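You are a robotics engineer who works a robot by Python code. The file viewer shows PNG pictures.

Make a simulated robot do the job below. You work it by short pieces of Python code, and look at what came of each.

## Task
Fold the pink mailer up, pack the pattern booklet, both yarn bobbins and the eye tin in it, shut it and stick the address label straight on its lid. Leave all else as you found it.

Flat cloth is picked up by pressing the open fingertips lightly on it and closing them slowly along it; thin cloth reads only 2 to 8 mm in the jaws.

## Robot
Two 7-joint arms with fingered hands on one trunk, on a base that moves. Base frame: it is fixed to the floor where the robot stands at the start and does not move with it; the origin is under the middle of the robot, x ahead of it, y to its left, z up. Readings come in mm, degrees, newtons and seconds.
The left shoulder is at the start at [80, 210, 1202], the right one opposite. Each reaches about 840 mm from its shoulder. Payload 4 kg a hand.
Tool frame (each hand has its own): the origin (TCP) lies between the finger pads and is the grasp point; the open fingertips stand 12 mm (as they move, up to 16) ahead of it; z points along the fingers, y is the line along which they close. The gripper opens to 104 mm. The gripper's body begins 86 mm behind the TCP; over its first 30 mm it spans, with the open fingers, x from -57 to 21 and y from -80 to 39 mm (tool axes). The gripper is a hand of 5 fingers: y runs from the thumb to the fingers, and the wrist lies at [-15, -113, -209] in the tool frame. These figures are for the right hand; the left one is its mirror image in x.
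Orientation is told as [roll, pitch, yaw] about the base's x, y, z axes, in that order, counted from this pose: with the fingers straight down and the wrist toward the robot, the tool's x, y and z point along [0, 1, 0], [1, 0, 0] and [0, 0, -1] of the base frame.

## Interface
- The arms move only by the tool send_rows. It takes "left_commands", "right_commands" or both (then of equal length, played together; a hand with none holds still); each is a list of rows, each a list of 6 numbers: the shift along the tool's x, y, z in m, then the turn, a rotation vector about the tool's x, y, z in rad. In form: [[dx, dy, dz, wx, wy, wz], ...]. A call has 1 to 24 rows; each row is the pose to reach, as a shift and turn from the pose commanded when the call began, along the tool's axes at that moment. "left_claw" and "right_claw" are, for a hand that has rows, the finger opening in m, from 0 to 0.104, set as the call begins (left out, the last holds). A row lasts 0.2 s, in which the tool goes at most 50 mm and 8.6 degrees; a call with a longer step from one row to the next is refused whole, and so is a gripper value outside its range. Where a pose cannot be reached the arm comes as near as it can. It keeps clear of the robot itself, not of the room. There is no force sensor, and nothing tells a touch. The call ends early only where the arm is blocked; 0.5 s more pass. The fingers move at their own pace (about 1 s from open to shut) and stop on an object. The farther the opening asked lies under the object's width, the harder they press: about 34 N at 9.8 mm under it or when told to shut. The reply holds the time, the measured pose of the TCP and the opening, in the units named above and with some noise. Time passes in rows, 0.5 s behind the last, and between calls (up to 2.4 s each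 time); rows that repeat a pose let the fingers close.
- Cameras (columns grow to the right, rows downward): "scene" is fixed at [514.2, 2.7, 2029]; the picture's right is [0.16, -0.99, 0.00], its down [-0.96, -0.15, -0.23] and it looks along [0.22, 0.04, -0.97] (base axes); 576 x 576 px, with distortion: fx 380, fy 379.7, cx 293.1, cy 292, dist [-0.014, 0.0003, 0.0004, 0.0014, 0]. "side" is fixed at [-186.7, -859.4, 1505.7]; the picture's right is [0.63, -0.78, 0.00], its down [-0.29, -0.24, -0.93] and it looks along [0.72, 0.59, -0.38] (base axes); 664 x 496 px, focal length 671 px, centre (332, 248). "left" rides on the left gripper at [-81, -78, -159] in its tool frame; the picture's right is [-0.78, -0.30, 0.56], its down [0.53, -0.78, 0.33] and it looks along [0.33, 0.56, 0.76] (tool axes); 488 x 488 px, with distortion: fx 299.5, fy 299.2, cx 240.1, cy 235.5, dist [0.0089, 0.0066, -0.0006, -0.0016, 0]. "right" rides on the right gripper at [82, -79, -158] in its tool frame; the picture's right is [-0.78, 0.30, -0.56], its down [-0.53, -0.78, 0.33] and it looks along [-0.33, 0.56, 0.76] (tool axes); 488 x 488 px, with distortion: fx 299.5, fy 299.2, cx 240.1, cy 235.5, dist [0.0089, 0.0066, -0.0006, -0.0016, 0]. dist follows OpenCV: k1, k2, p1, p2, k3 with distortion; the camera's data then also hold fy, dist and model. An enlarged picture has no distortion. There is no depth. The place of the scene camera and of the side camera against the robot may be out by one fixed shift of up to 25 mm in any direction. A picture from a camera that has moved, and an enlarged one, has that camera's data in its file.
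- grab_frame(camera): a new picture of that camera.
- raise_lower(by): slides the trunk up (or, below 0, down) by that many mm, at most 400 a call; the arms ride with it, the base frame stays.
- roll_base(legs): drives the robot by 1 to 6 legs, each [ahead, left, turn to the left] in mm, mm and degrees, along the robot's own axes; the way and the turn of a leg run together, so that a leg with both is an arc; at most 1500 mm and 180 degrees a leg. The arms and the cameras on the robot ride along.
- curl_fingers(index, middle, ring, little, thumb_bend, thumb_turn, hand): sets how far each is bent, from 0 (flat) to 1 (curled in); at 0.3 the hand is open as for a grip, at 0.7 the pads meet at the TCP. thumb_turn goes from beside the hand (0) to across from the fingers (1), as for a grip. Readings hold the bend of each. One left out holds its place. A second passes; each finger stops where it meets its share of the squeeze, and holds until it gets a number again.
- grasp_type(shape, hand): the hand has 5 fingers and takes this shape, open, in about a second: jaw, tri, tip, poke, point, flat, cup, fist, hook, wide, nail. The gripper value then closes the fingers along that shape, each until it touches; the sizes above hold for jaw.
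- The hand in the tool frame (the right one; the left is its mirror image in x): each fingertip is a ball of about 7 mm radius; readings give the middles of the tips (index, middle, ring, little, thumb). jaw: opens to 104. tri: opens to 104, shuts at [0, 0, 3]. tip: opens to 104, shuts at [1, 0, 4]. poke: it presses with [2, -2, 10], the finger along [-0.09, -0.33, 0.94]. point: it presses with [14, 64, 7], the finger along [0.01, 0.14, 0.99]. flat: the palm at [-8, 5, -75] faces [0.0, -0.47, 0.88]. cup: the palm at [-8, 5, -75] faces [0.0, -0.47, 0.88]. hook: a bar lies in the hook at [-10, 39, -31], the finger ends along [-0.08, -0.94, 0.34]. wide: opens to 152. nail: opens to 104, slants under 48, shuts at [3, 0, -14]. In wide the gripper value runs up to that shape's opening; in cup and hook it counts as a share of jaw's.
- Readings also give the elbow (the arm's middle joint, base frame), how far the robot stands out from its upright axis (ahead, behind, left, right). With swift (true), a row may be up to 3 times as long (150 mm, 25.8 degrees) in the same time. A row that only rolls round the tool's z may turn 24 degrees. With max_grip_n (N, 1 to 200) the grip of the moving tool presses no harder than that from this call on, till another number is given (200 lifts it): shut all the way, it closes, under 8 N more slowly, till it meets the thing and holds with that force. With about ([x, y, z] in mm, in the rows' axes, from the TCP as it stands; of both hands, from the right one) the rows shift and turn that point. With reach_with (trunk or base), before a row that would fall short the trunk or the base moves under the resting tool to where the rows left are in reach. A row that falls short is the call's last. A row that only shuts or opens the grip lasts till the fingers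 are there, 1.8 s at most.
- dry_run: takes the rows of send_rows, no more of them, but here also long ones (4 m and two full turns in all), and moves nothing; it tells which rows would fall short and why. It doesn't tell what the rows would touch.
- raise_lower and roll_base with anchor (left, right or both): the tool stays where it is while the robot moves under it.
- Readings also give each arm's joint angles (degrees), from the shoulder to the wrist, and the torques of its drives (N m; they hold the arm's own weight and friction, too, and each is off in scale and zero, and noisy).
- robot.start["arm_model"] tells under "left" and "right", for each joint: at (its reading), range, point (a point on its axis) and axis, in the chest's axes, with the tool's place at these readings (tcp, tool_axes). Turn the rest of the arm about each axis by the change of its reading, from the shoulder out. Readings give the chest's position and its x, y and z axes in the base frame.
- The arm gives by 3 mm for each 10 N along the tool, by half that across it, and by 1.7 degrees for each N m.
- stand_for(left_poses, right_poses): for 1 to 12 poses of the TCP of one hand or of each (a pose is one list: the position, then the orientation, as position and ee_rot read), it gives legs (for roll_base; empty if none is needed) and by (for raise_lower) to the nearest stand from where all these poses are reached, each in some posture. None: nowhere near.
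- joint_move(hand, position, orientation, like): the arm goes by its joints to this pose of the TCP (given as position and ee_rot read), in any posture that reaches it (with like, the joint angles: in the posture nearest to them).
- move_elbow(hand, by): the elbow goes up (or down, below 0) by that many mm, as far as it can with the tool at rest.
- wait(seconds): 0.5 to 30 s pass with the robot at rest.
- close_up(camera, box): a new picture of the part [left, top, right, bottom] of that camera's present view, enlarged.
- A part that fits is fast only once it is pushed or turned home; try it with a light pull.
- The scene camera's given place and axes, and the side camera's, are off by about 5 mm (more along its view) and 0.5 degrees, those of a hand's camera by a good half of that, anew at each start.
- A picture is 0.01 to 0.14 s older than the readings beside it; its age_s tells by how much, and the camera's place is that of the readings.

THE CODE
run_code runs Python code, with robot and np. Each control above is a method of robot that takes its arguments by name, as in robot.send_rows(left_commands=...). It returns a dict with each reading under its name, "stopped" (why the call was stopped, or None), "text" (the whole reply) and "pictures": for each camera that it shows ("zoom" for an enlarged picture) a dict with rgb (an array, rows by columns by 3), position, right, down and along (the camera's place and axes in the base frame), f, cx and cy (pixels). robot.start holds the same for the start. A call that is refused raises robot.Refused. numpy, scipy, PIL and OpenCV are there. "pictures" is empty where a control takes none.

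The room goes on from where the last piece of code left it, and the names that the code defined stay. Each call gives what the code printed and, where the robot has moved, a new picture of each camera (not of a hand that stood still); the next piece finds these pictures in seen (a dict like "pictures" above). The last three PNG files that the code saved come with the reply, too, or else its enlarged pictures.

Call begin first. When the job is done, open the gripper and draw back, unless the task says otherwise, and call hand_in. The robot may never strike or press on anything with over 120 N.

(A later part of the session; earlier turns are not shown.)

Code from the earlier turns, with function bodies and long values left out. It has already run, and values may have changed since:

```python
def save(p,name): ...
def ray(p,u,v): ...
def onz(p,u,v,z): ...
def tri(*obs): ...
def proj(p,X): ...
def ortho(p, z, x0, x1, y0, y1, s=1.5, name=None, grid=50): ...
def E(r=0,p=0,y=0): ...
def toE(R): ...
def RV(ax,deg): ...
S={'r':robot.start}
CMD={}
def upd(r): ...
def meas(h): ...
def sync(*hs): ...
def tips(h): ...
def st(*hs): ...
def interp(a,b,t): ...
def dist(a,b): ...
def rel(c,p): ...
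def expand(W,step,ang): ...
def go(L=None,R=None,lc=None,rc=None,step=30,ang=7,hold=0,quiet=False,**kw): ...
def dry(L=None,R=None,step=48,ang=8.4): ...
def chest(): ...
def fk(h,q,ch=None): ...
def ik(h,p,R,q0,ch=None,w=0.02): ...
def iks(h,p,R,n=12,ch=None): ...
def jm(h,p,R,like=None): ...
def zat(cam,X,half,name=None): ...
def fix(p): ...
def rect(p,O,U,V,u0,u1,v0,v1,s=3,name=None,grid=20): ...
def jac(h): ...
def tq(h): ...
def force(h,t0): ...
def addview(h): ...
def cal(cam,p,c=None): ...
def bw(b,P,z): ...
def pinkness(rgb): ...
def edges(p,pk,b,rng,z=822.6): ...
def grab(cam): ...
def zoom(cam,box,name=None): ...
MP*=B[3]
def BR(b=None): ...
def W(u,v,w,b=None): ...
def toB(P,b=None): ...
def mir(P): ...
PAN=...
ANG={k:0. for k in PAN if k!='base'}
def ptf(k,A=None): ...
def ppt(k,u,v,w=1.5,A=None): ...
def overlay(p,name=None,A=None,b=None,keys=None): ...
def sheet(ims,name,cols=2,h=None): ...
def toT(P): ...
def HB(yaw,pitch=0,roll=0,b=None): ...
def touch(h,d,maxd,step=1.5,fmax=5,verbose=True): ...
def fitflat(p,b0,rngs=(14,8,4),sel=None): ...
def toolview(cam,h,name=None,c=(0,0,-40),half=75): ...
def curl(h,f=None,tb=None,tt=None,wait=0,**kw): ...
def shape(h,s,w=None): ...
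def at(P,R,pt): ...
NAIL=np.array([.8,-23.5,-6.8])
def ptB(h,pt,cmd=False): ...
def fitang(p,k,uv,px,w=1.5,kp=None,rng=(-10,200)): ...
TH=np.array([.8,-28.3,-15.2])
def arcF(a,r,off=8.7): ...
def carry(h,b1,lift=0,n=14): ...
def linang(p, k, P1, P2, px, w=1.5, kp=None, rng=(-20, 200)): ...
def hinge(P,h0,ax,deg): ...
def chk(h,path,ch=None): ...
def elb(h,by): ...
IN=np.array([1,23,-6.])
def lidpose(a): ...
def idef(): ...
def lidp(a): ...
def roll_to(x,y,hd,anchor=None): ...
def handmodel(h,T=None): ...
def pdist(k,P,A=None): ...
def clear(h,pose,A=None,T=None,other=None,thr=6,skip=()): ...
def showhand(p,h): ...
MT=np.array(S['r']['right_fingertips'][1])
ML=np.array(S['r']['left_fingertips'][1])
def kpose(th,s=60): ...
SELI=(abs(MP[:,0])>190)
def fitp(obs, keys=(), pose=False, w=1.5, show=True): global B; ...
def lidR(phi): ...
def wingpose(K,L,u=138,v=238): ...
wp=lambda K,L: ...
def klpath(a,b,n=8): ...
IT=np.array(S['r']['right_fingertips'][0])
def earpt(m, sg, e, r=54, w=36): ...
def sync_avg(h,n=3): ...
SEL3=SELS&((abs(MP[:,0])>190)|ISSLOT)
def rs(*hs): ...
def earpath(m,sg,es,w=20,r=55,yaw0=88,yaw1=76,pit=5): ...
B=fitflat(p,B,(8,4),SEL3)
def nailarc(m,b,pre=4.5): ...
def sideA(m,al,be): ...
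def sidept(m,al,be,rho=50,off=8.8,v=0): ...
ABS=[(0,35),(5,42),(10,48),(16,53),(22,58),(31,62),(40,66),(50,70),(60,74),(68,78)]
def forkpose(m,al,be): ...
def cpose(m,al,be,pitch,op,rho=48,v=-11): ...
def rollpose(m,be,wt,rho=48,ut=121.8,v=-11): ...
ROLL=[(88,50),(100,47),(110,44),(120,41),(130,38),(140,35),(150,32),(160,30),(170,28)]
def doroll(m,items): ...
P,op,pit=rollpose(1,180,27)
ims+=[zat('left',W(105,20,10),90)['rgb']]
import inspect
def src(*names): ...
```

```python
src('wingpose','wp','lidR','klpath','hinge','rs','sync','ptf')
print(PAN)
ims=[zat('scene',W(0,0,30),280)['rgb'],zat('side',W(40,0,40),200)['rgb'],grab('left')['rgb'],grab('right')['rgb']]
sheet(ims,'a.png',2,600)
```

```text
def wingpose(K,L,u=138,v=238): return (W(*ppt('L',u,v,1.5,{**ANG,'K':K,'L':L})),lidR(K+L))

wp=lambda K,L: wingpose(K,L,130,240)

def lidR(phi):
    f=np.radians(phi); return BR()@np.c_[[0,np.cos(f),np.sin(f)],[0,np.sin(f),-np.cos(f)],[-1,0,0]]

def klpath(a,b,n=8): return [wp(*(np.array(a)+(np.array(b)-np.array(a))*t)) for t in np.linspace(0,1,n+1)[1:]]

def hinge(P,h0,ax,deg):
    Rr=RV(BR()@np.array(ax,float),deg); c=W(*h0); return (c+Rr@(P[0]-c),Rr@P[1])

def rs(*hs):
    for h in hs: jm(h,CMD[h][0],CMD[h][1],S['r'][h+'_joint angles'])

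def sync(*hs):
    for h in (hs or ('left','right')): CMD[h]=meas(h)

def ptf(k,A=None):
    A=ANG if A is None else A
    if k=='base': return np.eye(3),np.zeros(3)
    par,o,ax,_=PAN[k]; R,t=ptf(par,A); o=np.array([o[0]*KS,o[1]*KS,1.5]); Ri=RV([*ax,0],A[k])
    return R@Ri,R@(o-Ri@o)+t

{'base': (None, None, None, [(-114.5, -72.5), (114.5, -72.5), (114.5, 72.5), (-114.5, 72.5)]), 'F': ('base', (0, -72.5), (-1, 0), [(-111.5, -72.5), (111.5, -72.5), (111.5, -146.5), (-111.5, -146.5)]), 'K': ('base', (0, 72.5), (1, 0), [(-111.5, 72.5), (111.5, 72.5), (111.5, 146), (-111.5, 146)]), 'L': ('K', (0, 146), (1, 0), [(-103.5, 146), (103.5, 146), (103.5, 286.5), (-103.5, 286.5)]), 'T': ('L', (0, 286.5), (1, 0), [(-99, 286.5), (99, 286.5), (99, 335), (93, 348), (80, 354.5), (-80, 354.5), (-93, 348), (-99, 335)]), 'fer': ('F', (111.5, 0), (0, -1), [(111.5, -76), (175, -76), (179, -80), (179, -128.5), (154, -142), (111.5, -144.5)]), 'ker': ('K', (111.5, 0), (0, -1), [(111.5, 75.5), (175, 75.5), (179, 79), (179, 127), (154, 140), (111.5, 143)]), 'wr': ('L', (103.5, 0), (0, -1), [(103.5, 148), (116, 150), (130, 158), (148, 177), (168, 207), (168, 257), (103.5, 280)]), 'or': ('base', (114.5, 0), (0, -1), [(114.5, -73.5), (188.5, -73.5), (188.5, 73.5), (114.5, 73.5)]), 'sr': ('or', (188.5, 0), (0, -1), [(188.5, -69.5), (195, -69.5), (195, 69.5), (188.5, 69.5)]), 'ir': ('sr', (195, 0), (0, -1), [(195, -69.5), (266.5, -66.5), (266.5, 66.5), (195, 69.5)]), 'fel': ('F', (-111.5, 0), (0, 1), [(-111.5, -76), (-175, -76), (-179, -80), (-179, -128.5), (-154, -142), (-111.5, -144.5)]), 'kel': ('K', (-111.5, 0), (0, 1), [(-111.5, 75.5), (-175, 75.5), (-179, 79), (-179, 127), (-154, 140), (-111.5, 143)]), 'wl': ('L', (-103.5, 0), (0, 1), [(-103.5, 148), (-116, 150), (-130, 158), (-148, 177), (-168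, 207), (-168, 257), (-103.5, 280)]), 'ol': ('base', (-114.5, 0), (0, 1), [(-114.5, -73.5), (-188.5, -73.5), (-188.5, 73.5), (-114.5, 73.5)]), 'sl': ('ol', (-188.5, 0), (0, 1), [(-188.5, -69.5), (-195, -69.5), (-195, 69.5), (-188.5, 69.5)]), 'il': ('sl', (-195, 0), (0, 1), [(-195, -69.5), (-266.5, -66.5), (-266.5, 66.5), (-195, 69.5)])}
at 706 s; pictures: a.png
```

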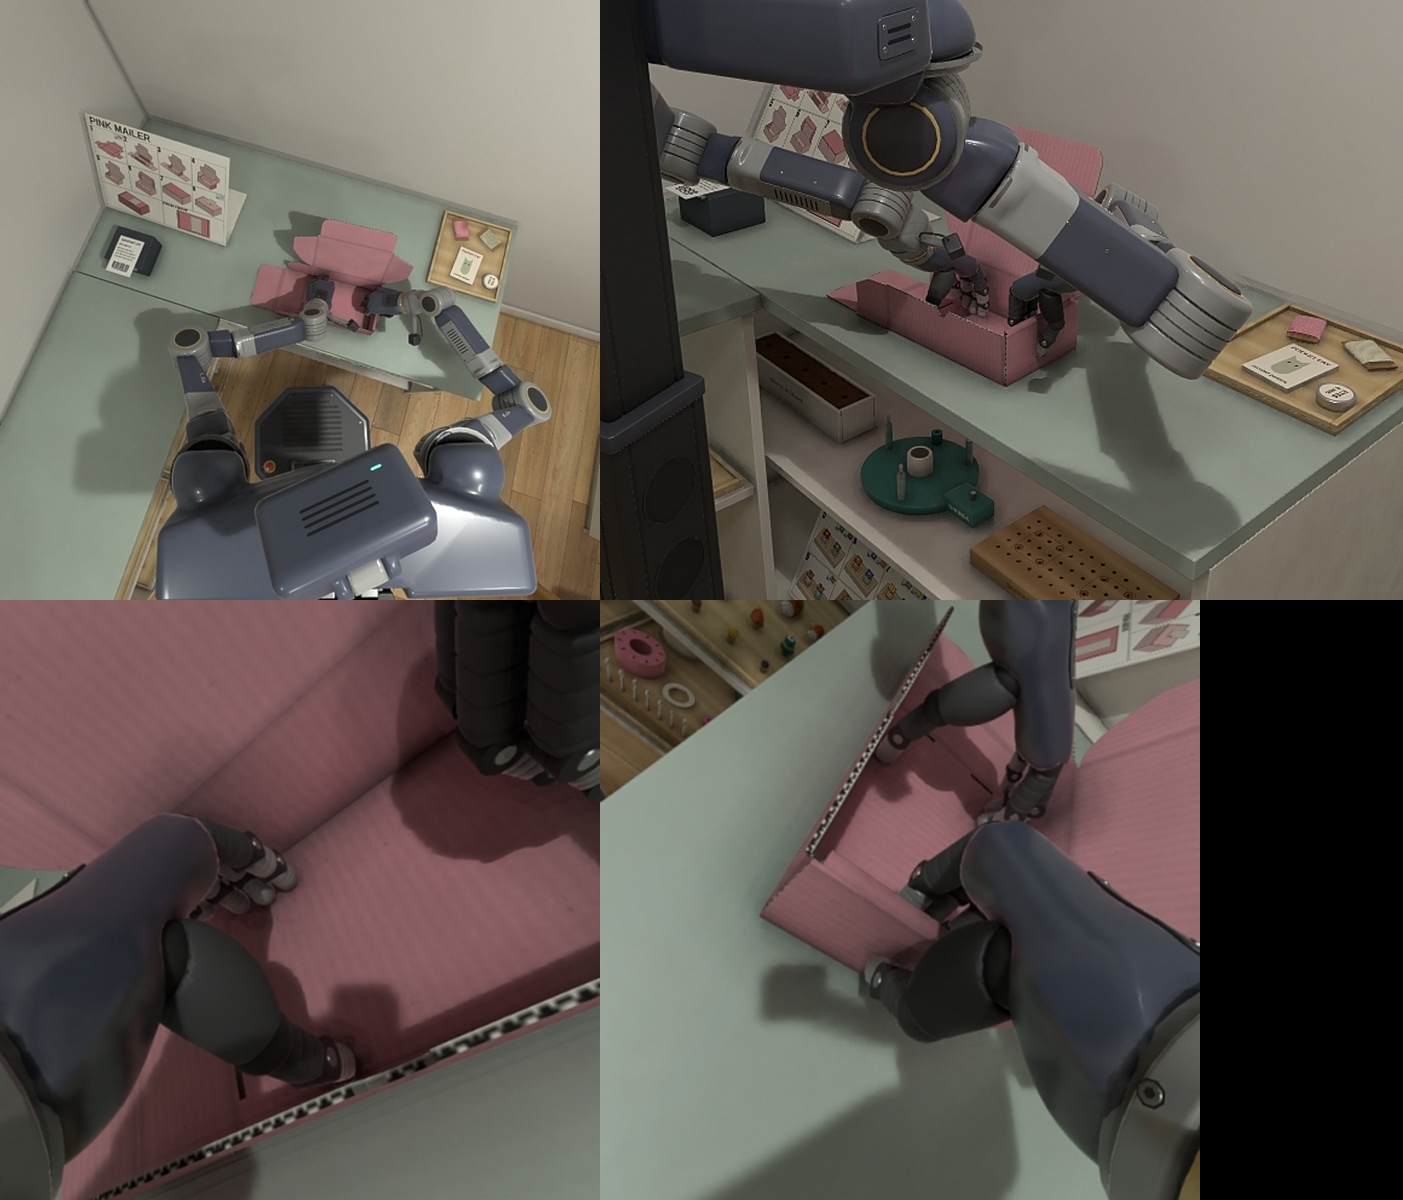

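```python
go(rc=0,hold=4)
print(toB(tips('right')).round(1), toB(tips('left')).round(1))
ims=[zat('scene',W(90,0,30),48)['rgb'],zat('side',W(100,0,40),60)['rgb'],grab('left')['rgb'],grab('right')['rgb']]
sheet(ims,'a.png',2,600)
```

```text
right pos [ 801.9 -193.   852.9] rot [-0.1  0.8 84.6] err [ 1.2 -0.6  3. ] aerr [ 0.2 -0.1 -0.1] w 12.5 q [ 65.  56. -98.  88.  85. -60. -56.]
[[ 99.6 -18.   30.6]
 [ 98.4   2.1  31. ]
 [ 98.6  17.5  34.2]
 [ 97.7  32.6  46. ]
 [117.2  -9.7  33.3]] [[-40.6  46.   11.7]
 [-57.9  45.2  11.8]
 [-75.1  47.8  15.6]
 [-88.3  45.6  31.2]
 [-47.4 -56.9  11.6]]
at 708 s; pictures: scene, side, a.png
```

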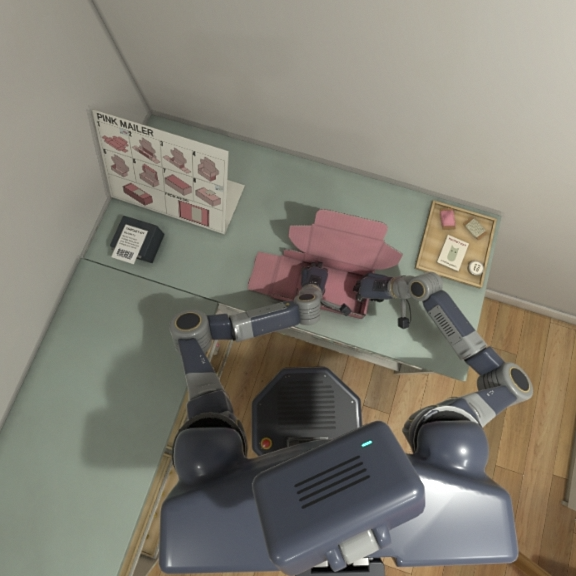

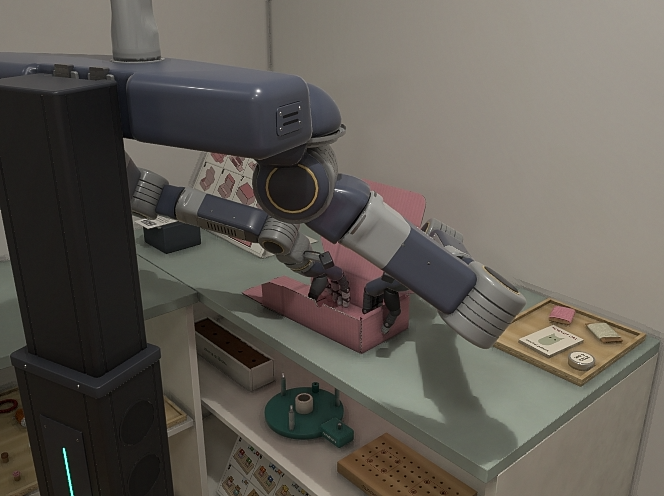

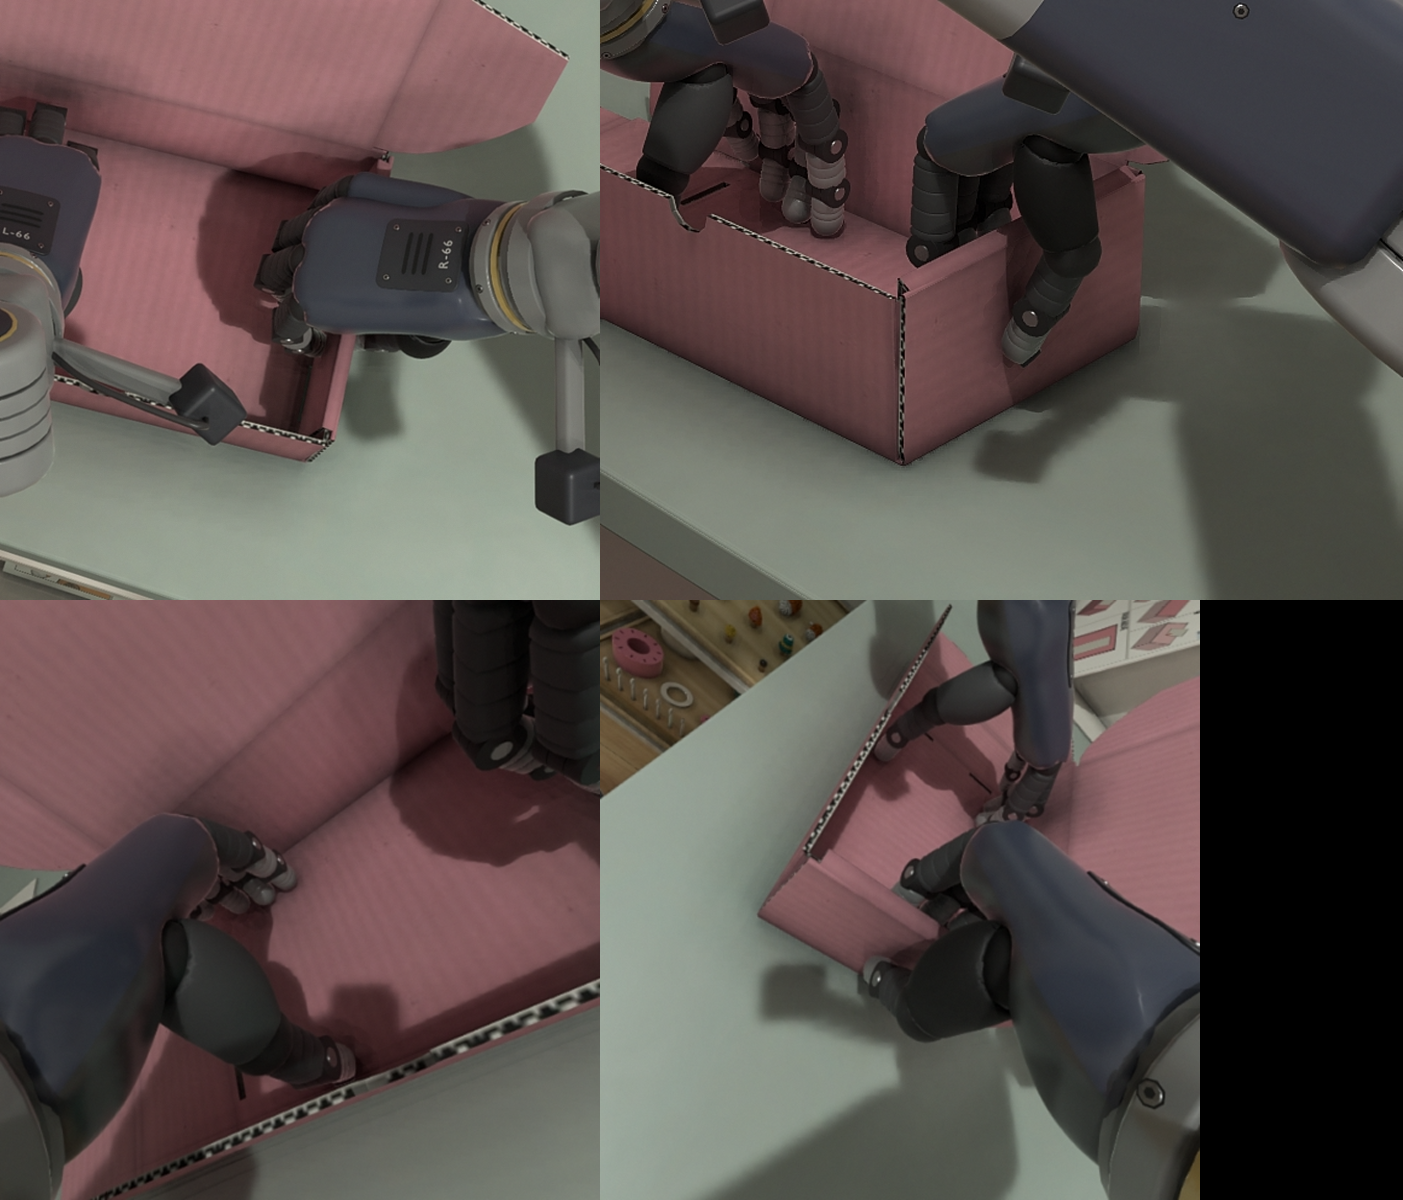

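```python
go(rc=46,hold=4)
print(toB(tips('right')).round(1))
ims=[zat('scene',W(90,0,30),48)['rgb'],zat('side',W(100,0,40),60)['rgb'],grab('left')['rgb'],grab('right')['rgb']]
sheet(ims,'a.png',2,600)
```

```text
right pos [ 801.1 -193.3  849.4] rot [-0.1  0.8 84.6] err [ 0.4 -0.9 -0.5] aerr [ 0.2 -0.1 -0.1] w 44.1 q [ 65.  55. -98.  88.  85. -59. -57.]
[[ 81.8 -16.6  24.7]
 [ 79.8   1.4  25.1]
 [ 80.8  16.1  29.5]
 [ 79.   32.5  41.1]
 [142.9 -10.6  27.3]]
at 711 s; pictures: scene, right, side, a.png
```

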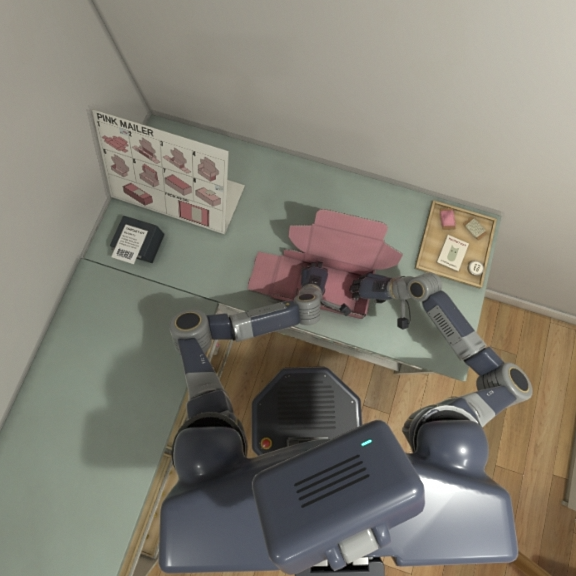

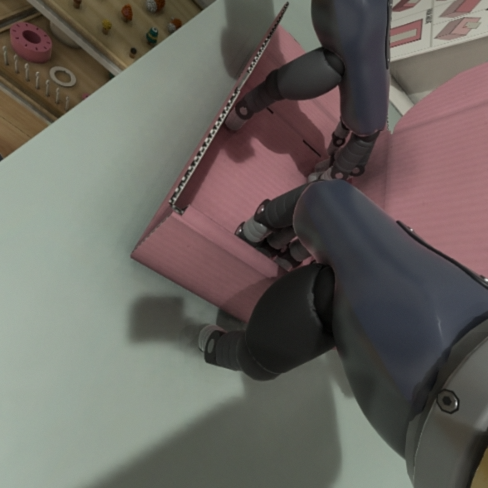

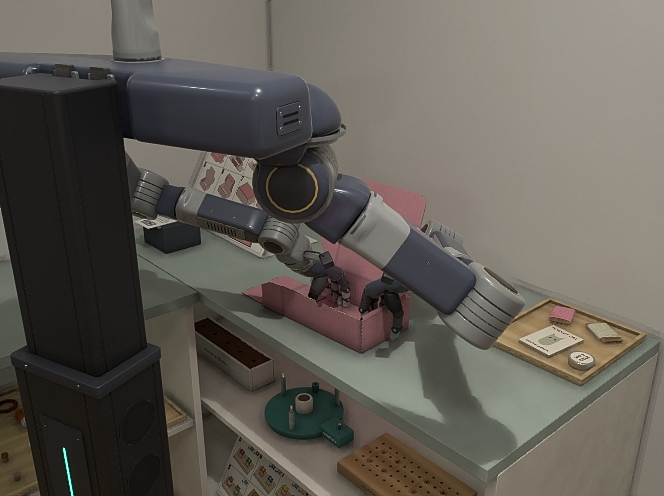

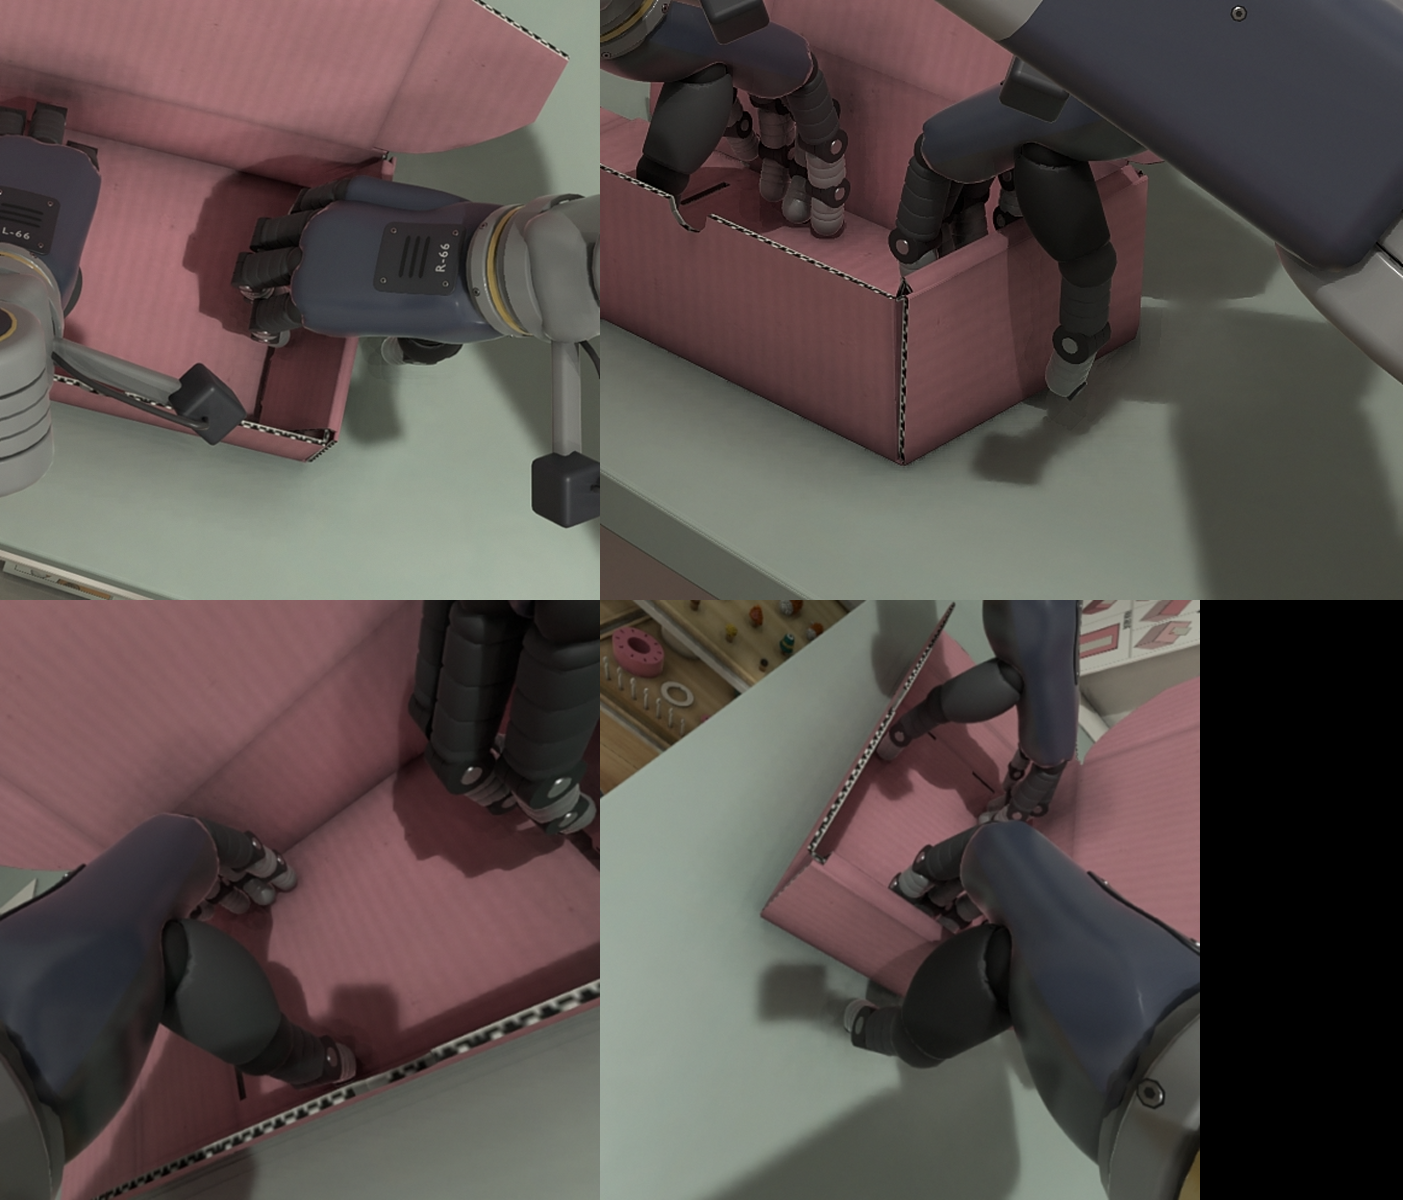

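```python
p=zat('scene',W(95,-40,10),20); a=overlay(p,keys=['base','or','sr','ir'])
pl=zoom('left',[330,80,488,238])
ims=[p['rgb'],a,pl['rgb'],zat('right',W(105,-55,60),50)['rgb']]
sheet([np.clip((i/255.)**.7*255*1.1,0,255).astype(np.uint8) for i in ims],'a.png',2,650)
```

```text
at 711 s; pictures: a.png
```

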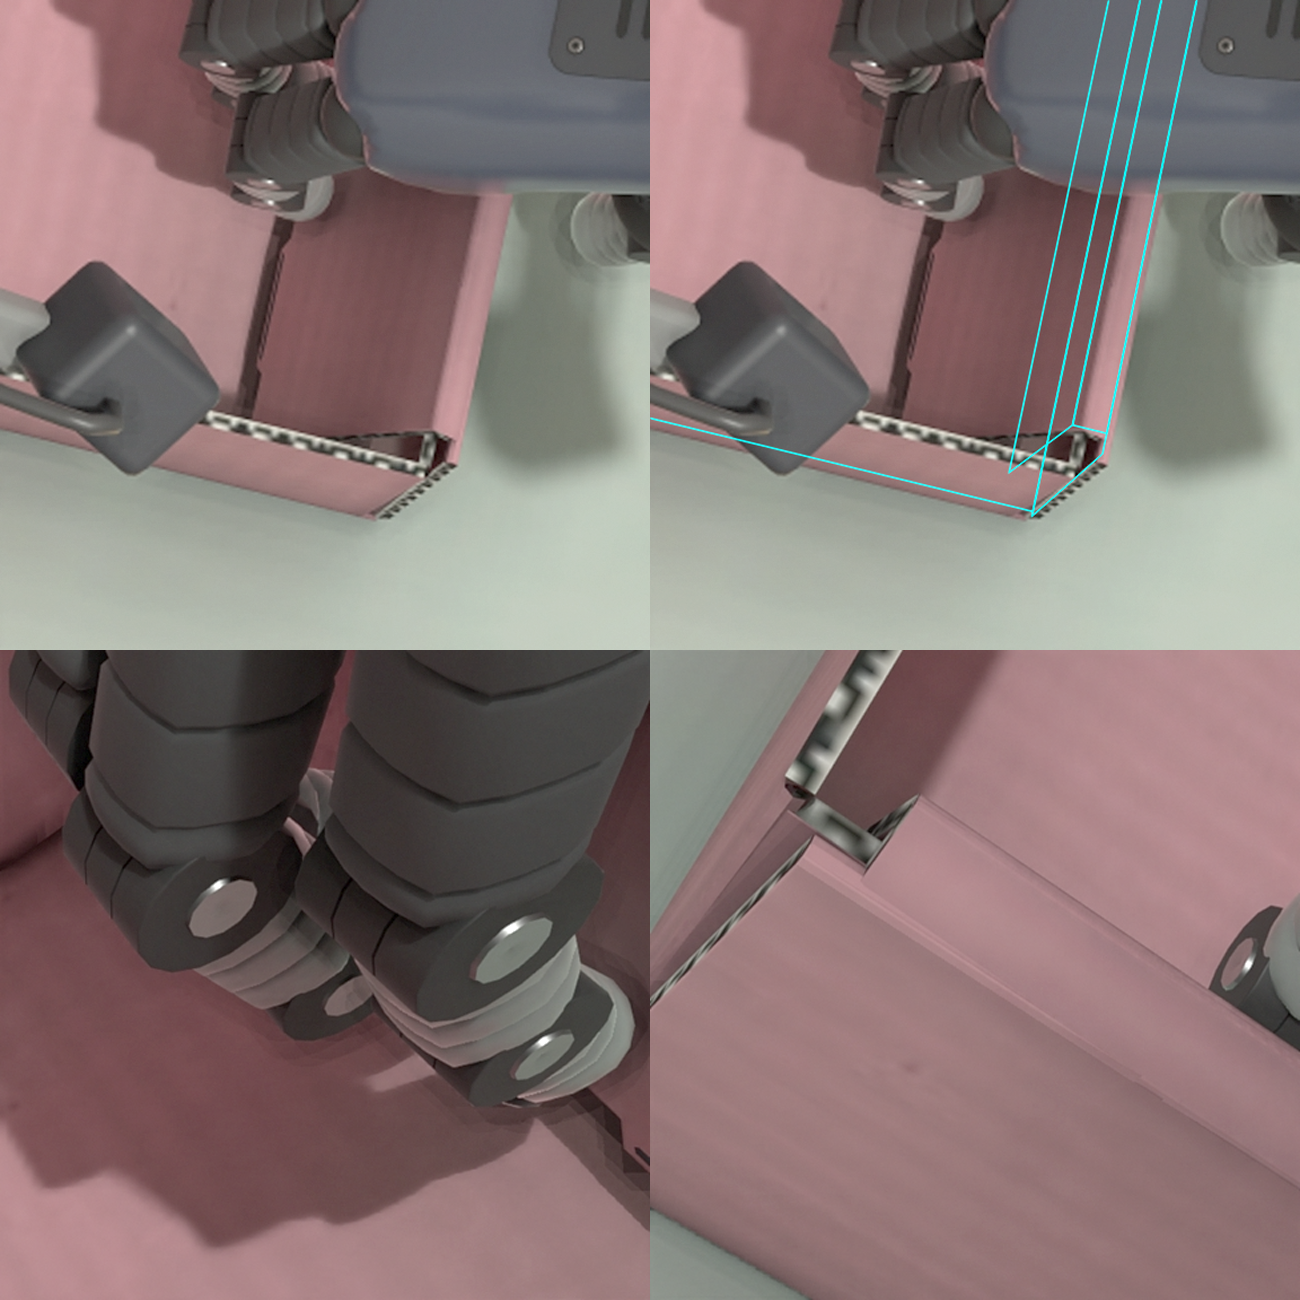

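```python
go(rc=0,hold=5)
print(toB(tips('right')).round(1))
def bright(i,g=.65): return np.clip((i/255.)**g*255*1.1,0,255).astype(np.uint8)
p=zat('scene',W(105,-45,10),14); a=overlay(p,keys=['base','or','sr','ir'])
pl=zoom('left',[368,60,488,180])
ims=[p['rgb'],a,pl['rgb'],zat('side',W(113,-60,40),35)['rgb']]
sheet([bright(i) for i in ims],'a.png',2,650)
```

```text
right pos [ 801.1 -196.7  846.2] rot [ 0.   1.2 84.6] err [ 0.4 -4.3 -3.7] aerr [-0.2  0.  -0.1] w 16.9 q [ 65.  55. -98.  88.  85. -60. -57.]
[[ 96.1 -14.9  23.4]
 [ 95.7   0.7  24.2]
 [ 95.3  17.   27.5]
 [ 93.8  31.5  37.7]
 [114.8  -9.4  26.9]]
at 714 s; pictures: scene, right, side, a.png
```

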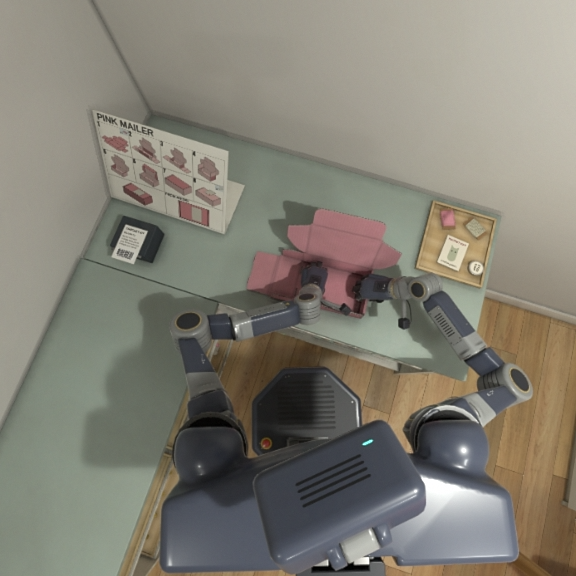

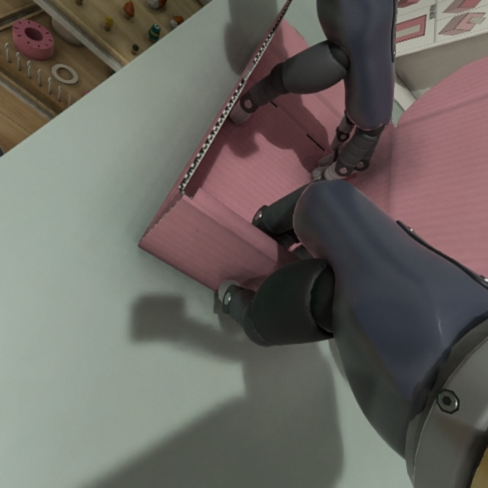

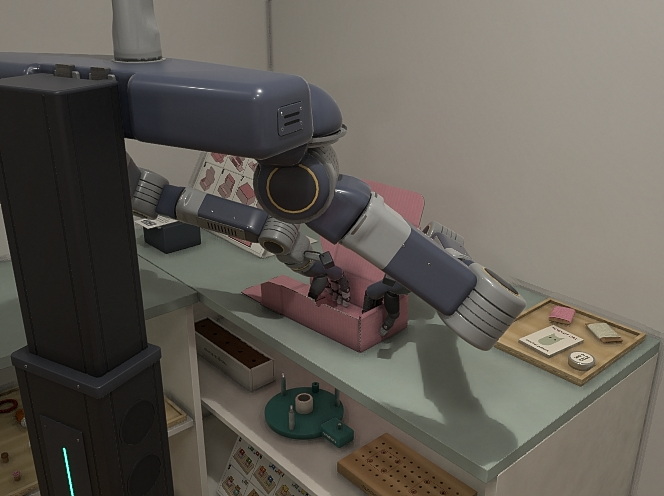

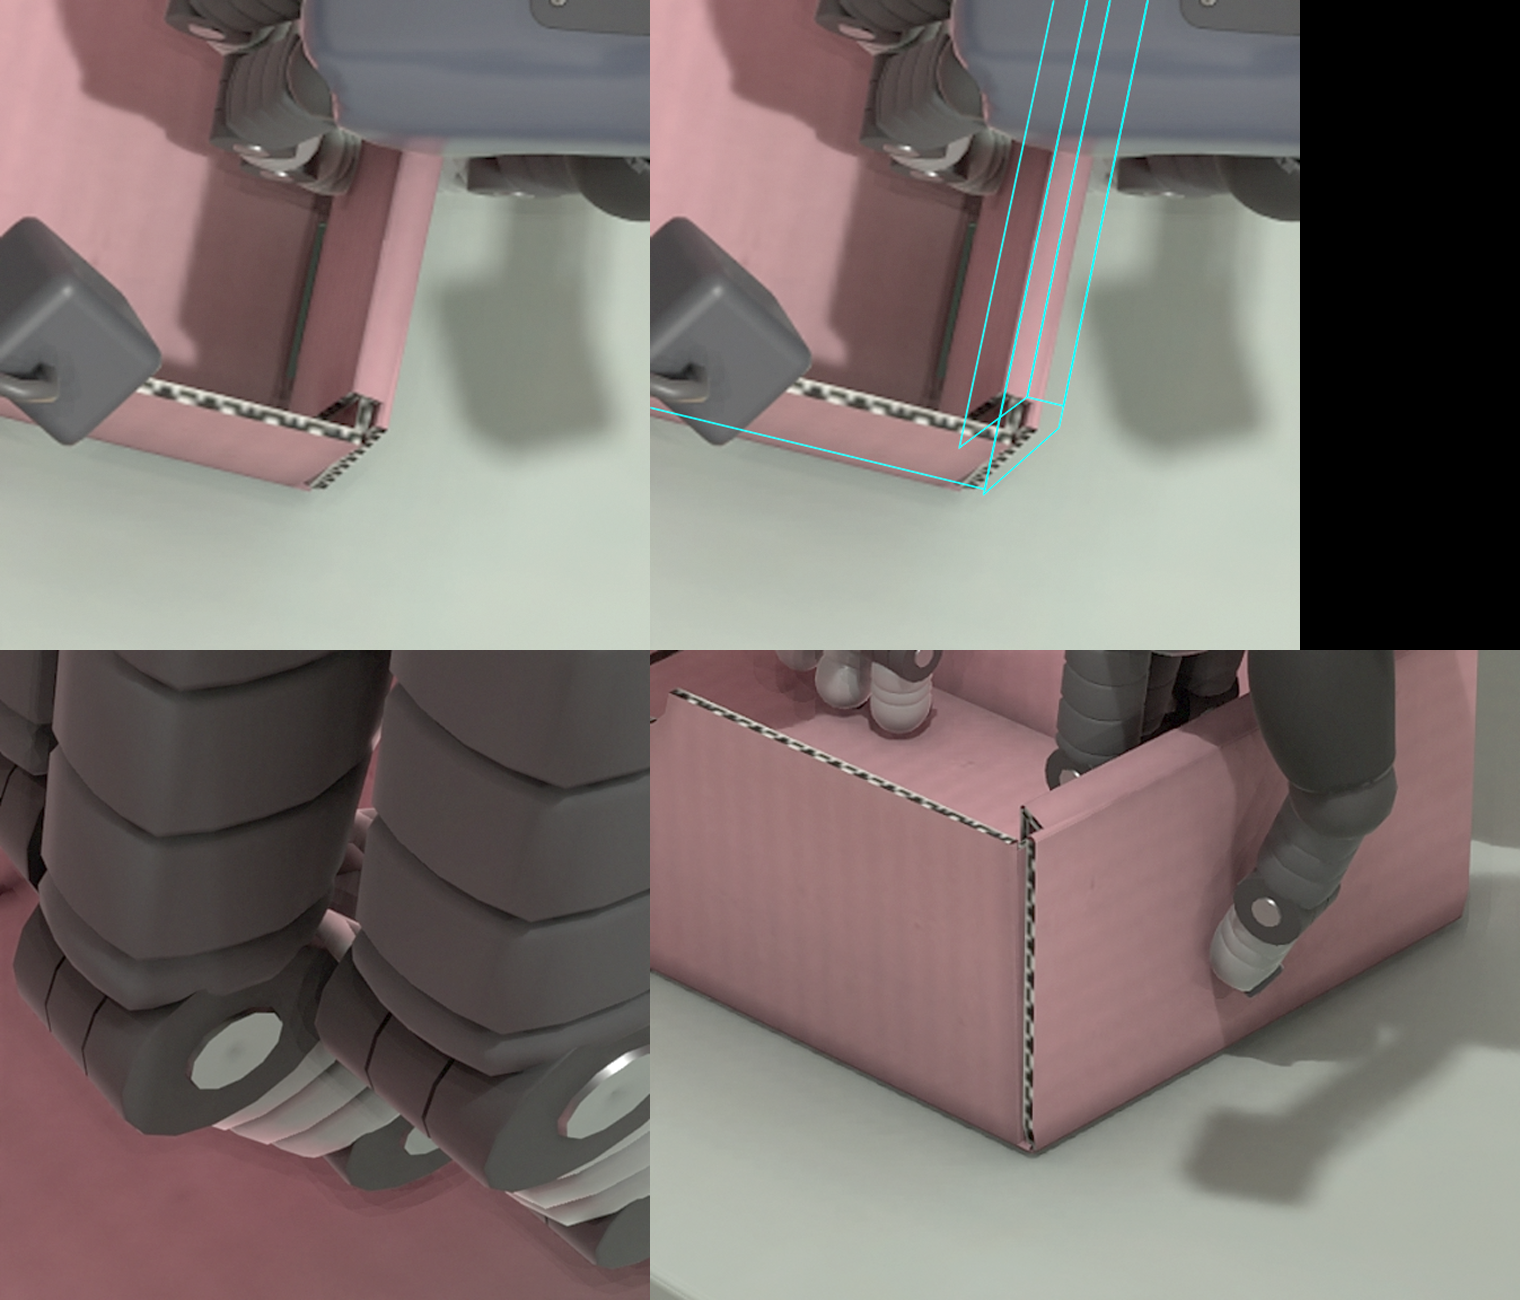

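```python
p1=zat('side',W(108,-69,72),12); p2=zat('right',W(108,-69,72),30); p3=zat('scene',W(108,-69,72),8); p4=zat('side',W(108,69,72),14)
sheet([bright(p['rgb']) for p in (p1,p2,p3,p4)],'a.png',2,600)
P1,P2,P3=p1,p2,p3
print([p['rgb'].shape for p in (p1,p2,p3)])
```

```text
[(496, 664, 3), (488, 488, 3), (576, 576, 3)]
at 714 s; pictures: a.png
```

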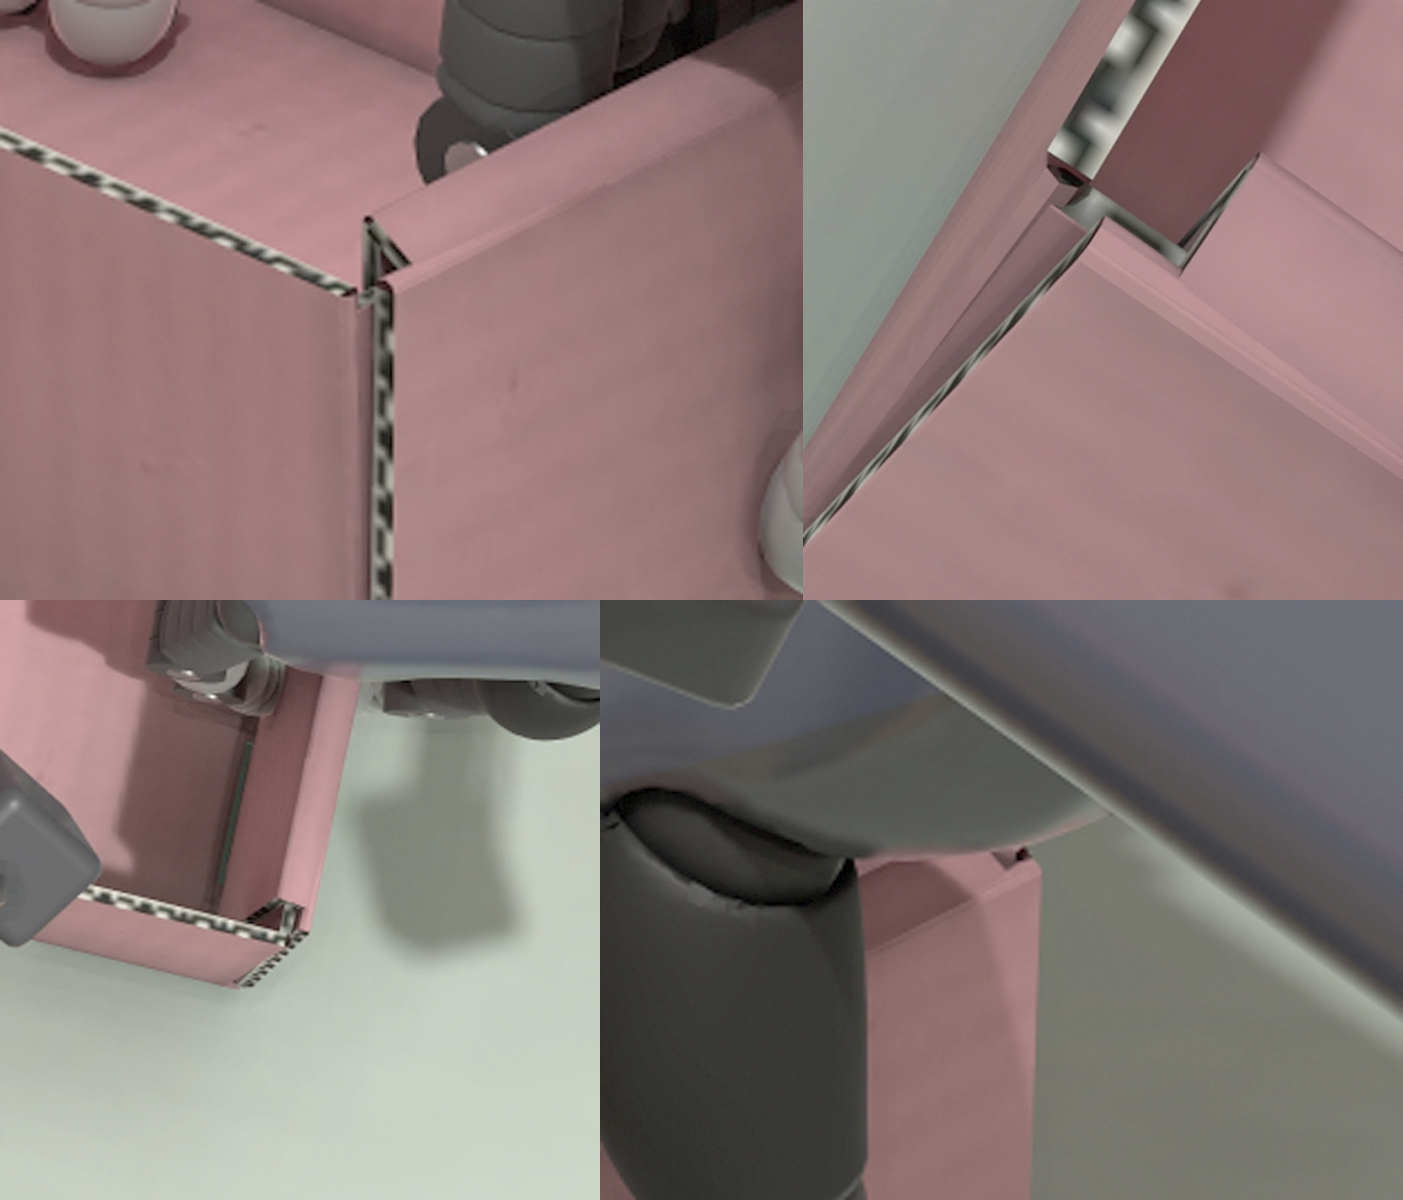

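```python
p,R=CMD['right']
go(R=(p+BR()@np.array([0,0,-11.]),R),step=3,hold=2)
print(toB(tips('right')).round(1))
def look(X=(108,-69,72)):
    p1=zat('side',W(*X),20); p2=zat('right',W(*X),40); p3=zat('scene',W(105,-45,10),14)
    sheet([bright(p['rgb']) for p in (p1,p2,p3)],'a.png',3,500)
look()
```

```text
right pos [ 800.4 -196.2  845. ] rot [-0.3  0.6 84.5] err [-0.3 -3.8  6.1] aerr [ 0.4 -0.3 -0.2] w 16.9 q [ 66.  54. -98.  87.  85. -59. -58.]
[[ 95.4 -16.3  22.3]
 [ 94.4   0.1  24.1]
 [ 94.9  16.3  26.6]
 [ 93.5  30.8  36.9]
 [113.9 -12.3  24.9]]
at 715 s; pictures: scene, side, a.png
```

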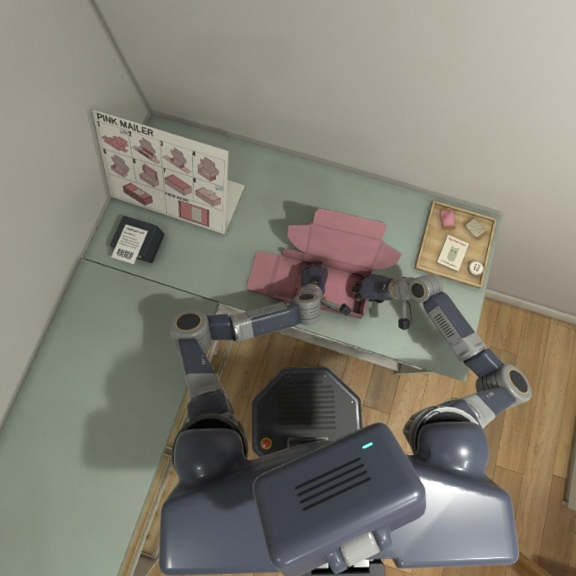

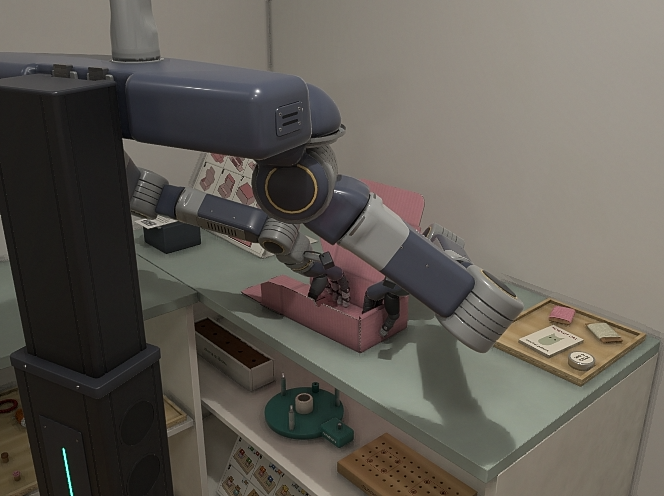

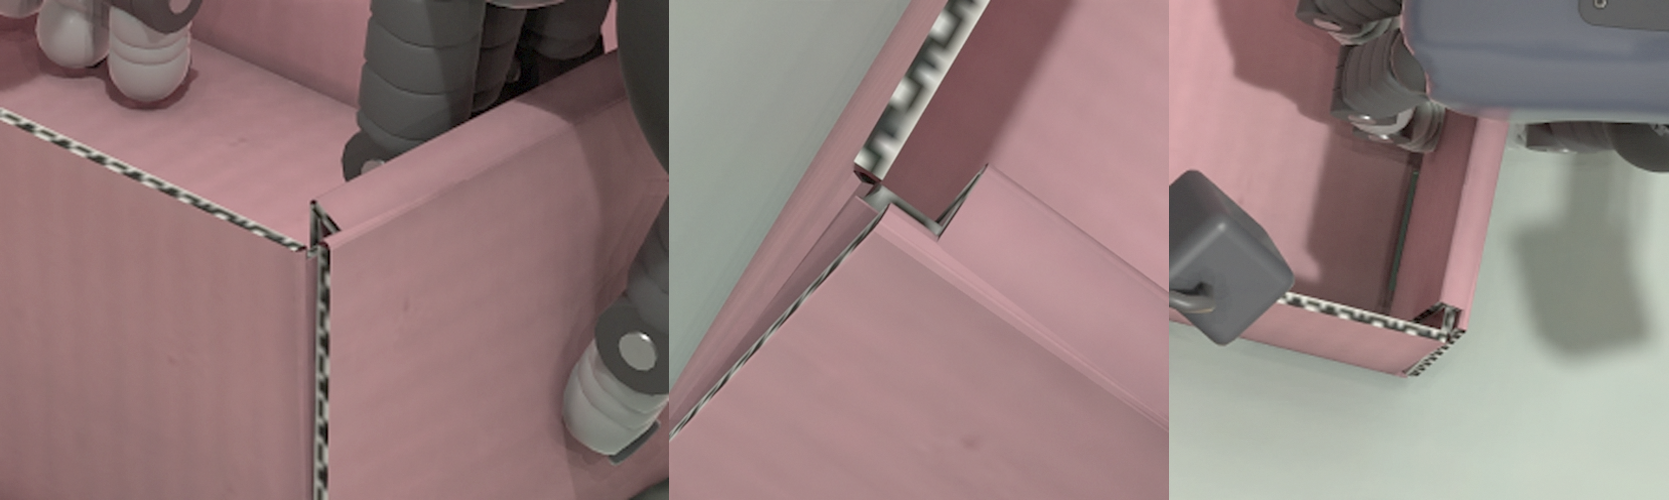

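```python
p,R=CMD['right']
go(R=(p+BR()@np.array([2.5,0,5.5]),R),step=3,hold=1)
p,R=CMD['left']
go(L=[(p+[0,0,15],R)],step=5,quiet=True); go(lc=70,hold=2,quiet=True)
go(L=[(p+[0,0,60],R),(W(-45,-30,150),R)],step=20)
p=zat('scene',W(-60,0,0),75)
print(MP.shape,SEL3.sum(),SELI.sum(),MP[SELI][:,0].min(),MP[SELI][:,0].max())
SL=SELI&(MP[:,0]<0); print(MP[SL].round().tolist()[:80])
b=fitflat(p,B,(14,8,4),SL)
sheet([p['rgb'],overlay(p,b=b)],'a.png',2,750)
```

```text
right pos [ 800.3 -197.   844.7] rot [-0.2  0.7 84.7] err [-0.2 -2.1  0.3] aerr [ 0.3 -0.2 -0. ] w 16.8 q [ 66.  55. -98.  88.  85. -60. -58.]
left pos [795.8 -35.5 969. ] rot [-0.1 -1.6 -5.1] err [-0.2  0.8 -0.7] aerr [-0.1 -0.1  0. ] w 70.8 q [ 20.  68. -90. 104.  32. -81.  70.]
(218, 2) 80 56 -264.08406920406486 264.08406920406486
[[-195.0, -70.0], [-204.0, -69.0], [-212.0, -69.0], [-220.0, -69.0], [-228.0, -68.0], [-237.0, -68.0], [-245.0, -68.0], [-253.0, -67.0], [-262.0, -67.0], [-264.0, -64.0], [-264.0, -55.0], [-264.0, -22.0], [-264.0, -13.0], [-264.0, -5.0], [-264.0, 3.0], [-264.0, 11.0], [-264.0, 20.0], [-264.0, 53.0], [-264.0, 62.0], [-262.0, 65.0], [-253.0, 65.0], [-245.0, 66.0], [-237.0, 66.0], [-228.0, 66.0], [-220.0, 67.0], [-212.0, 67.0], [-204.0, 67.0], [-195.0, 68.0]]
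fit [823.2 -77.5  -5.9] 28 0.32
at 721 s; pictures: scene, left, side, a.png
```

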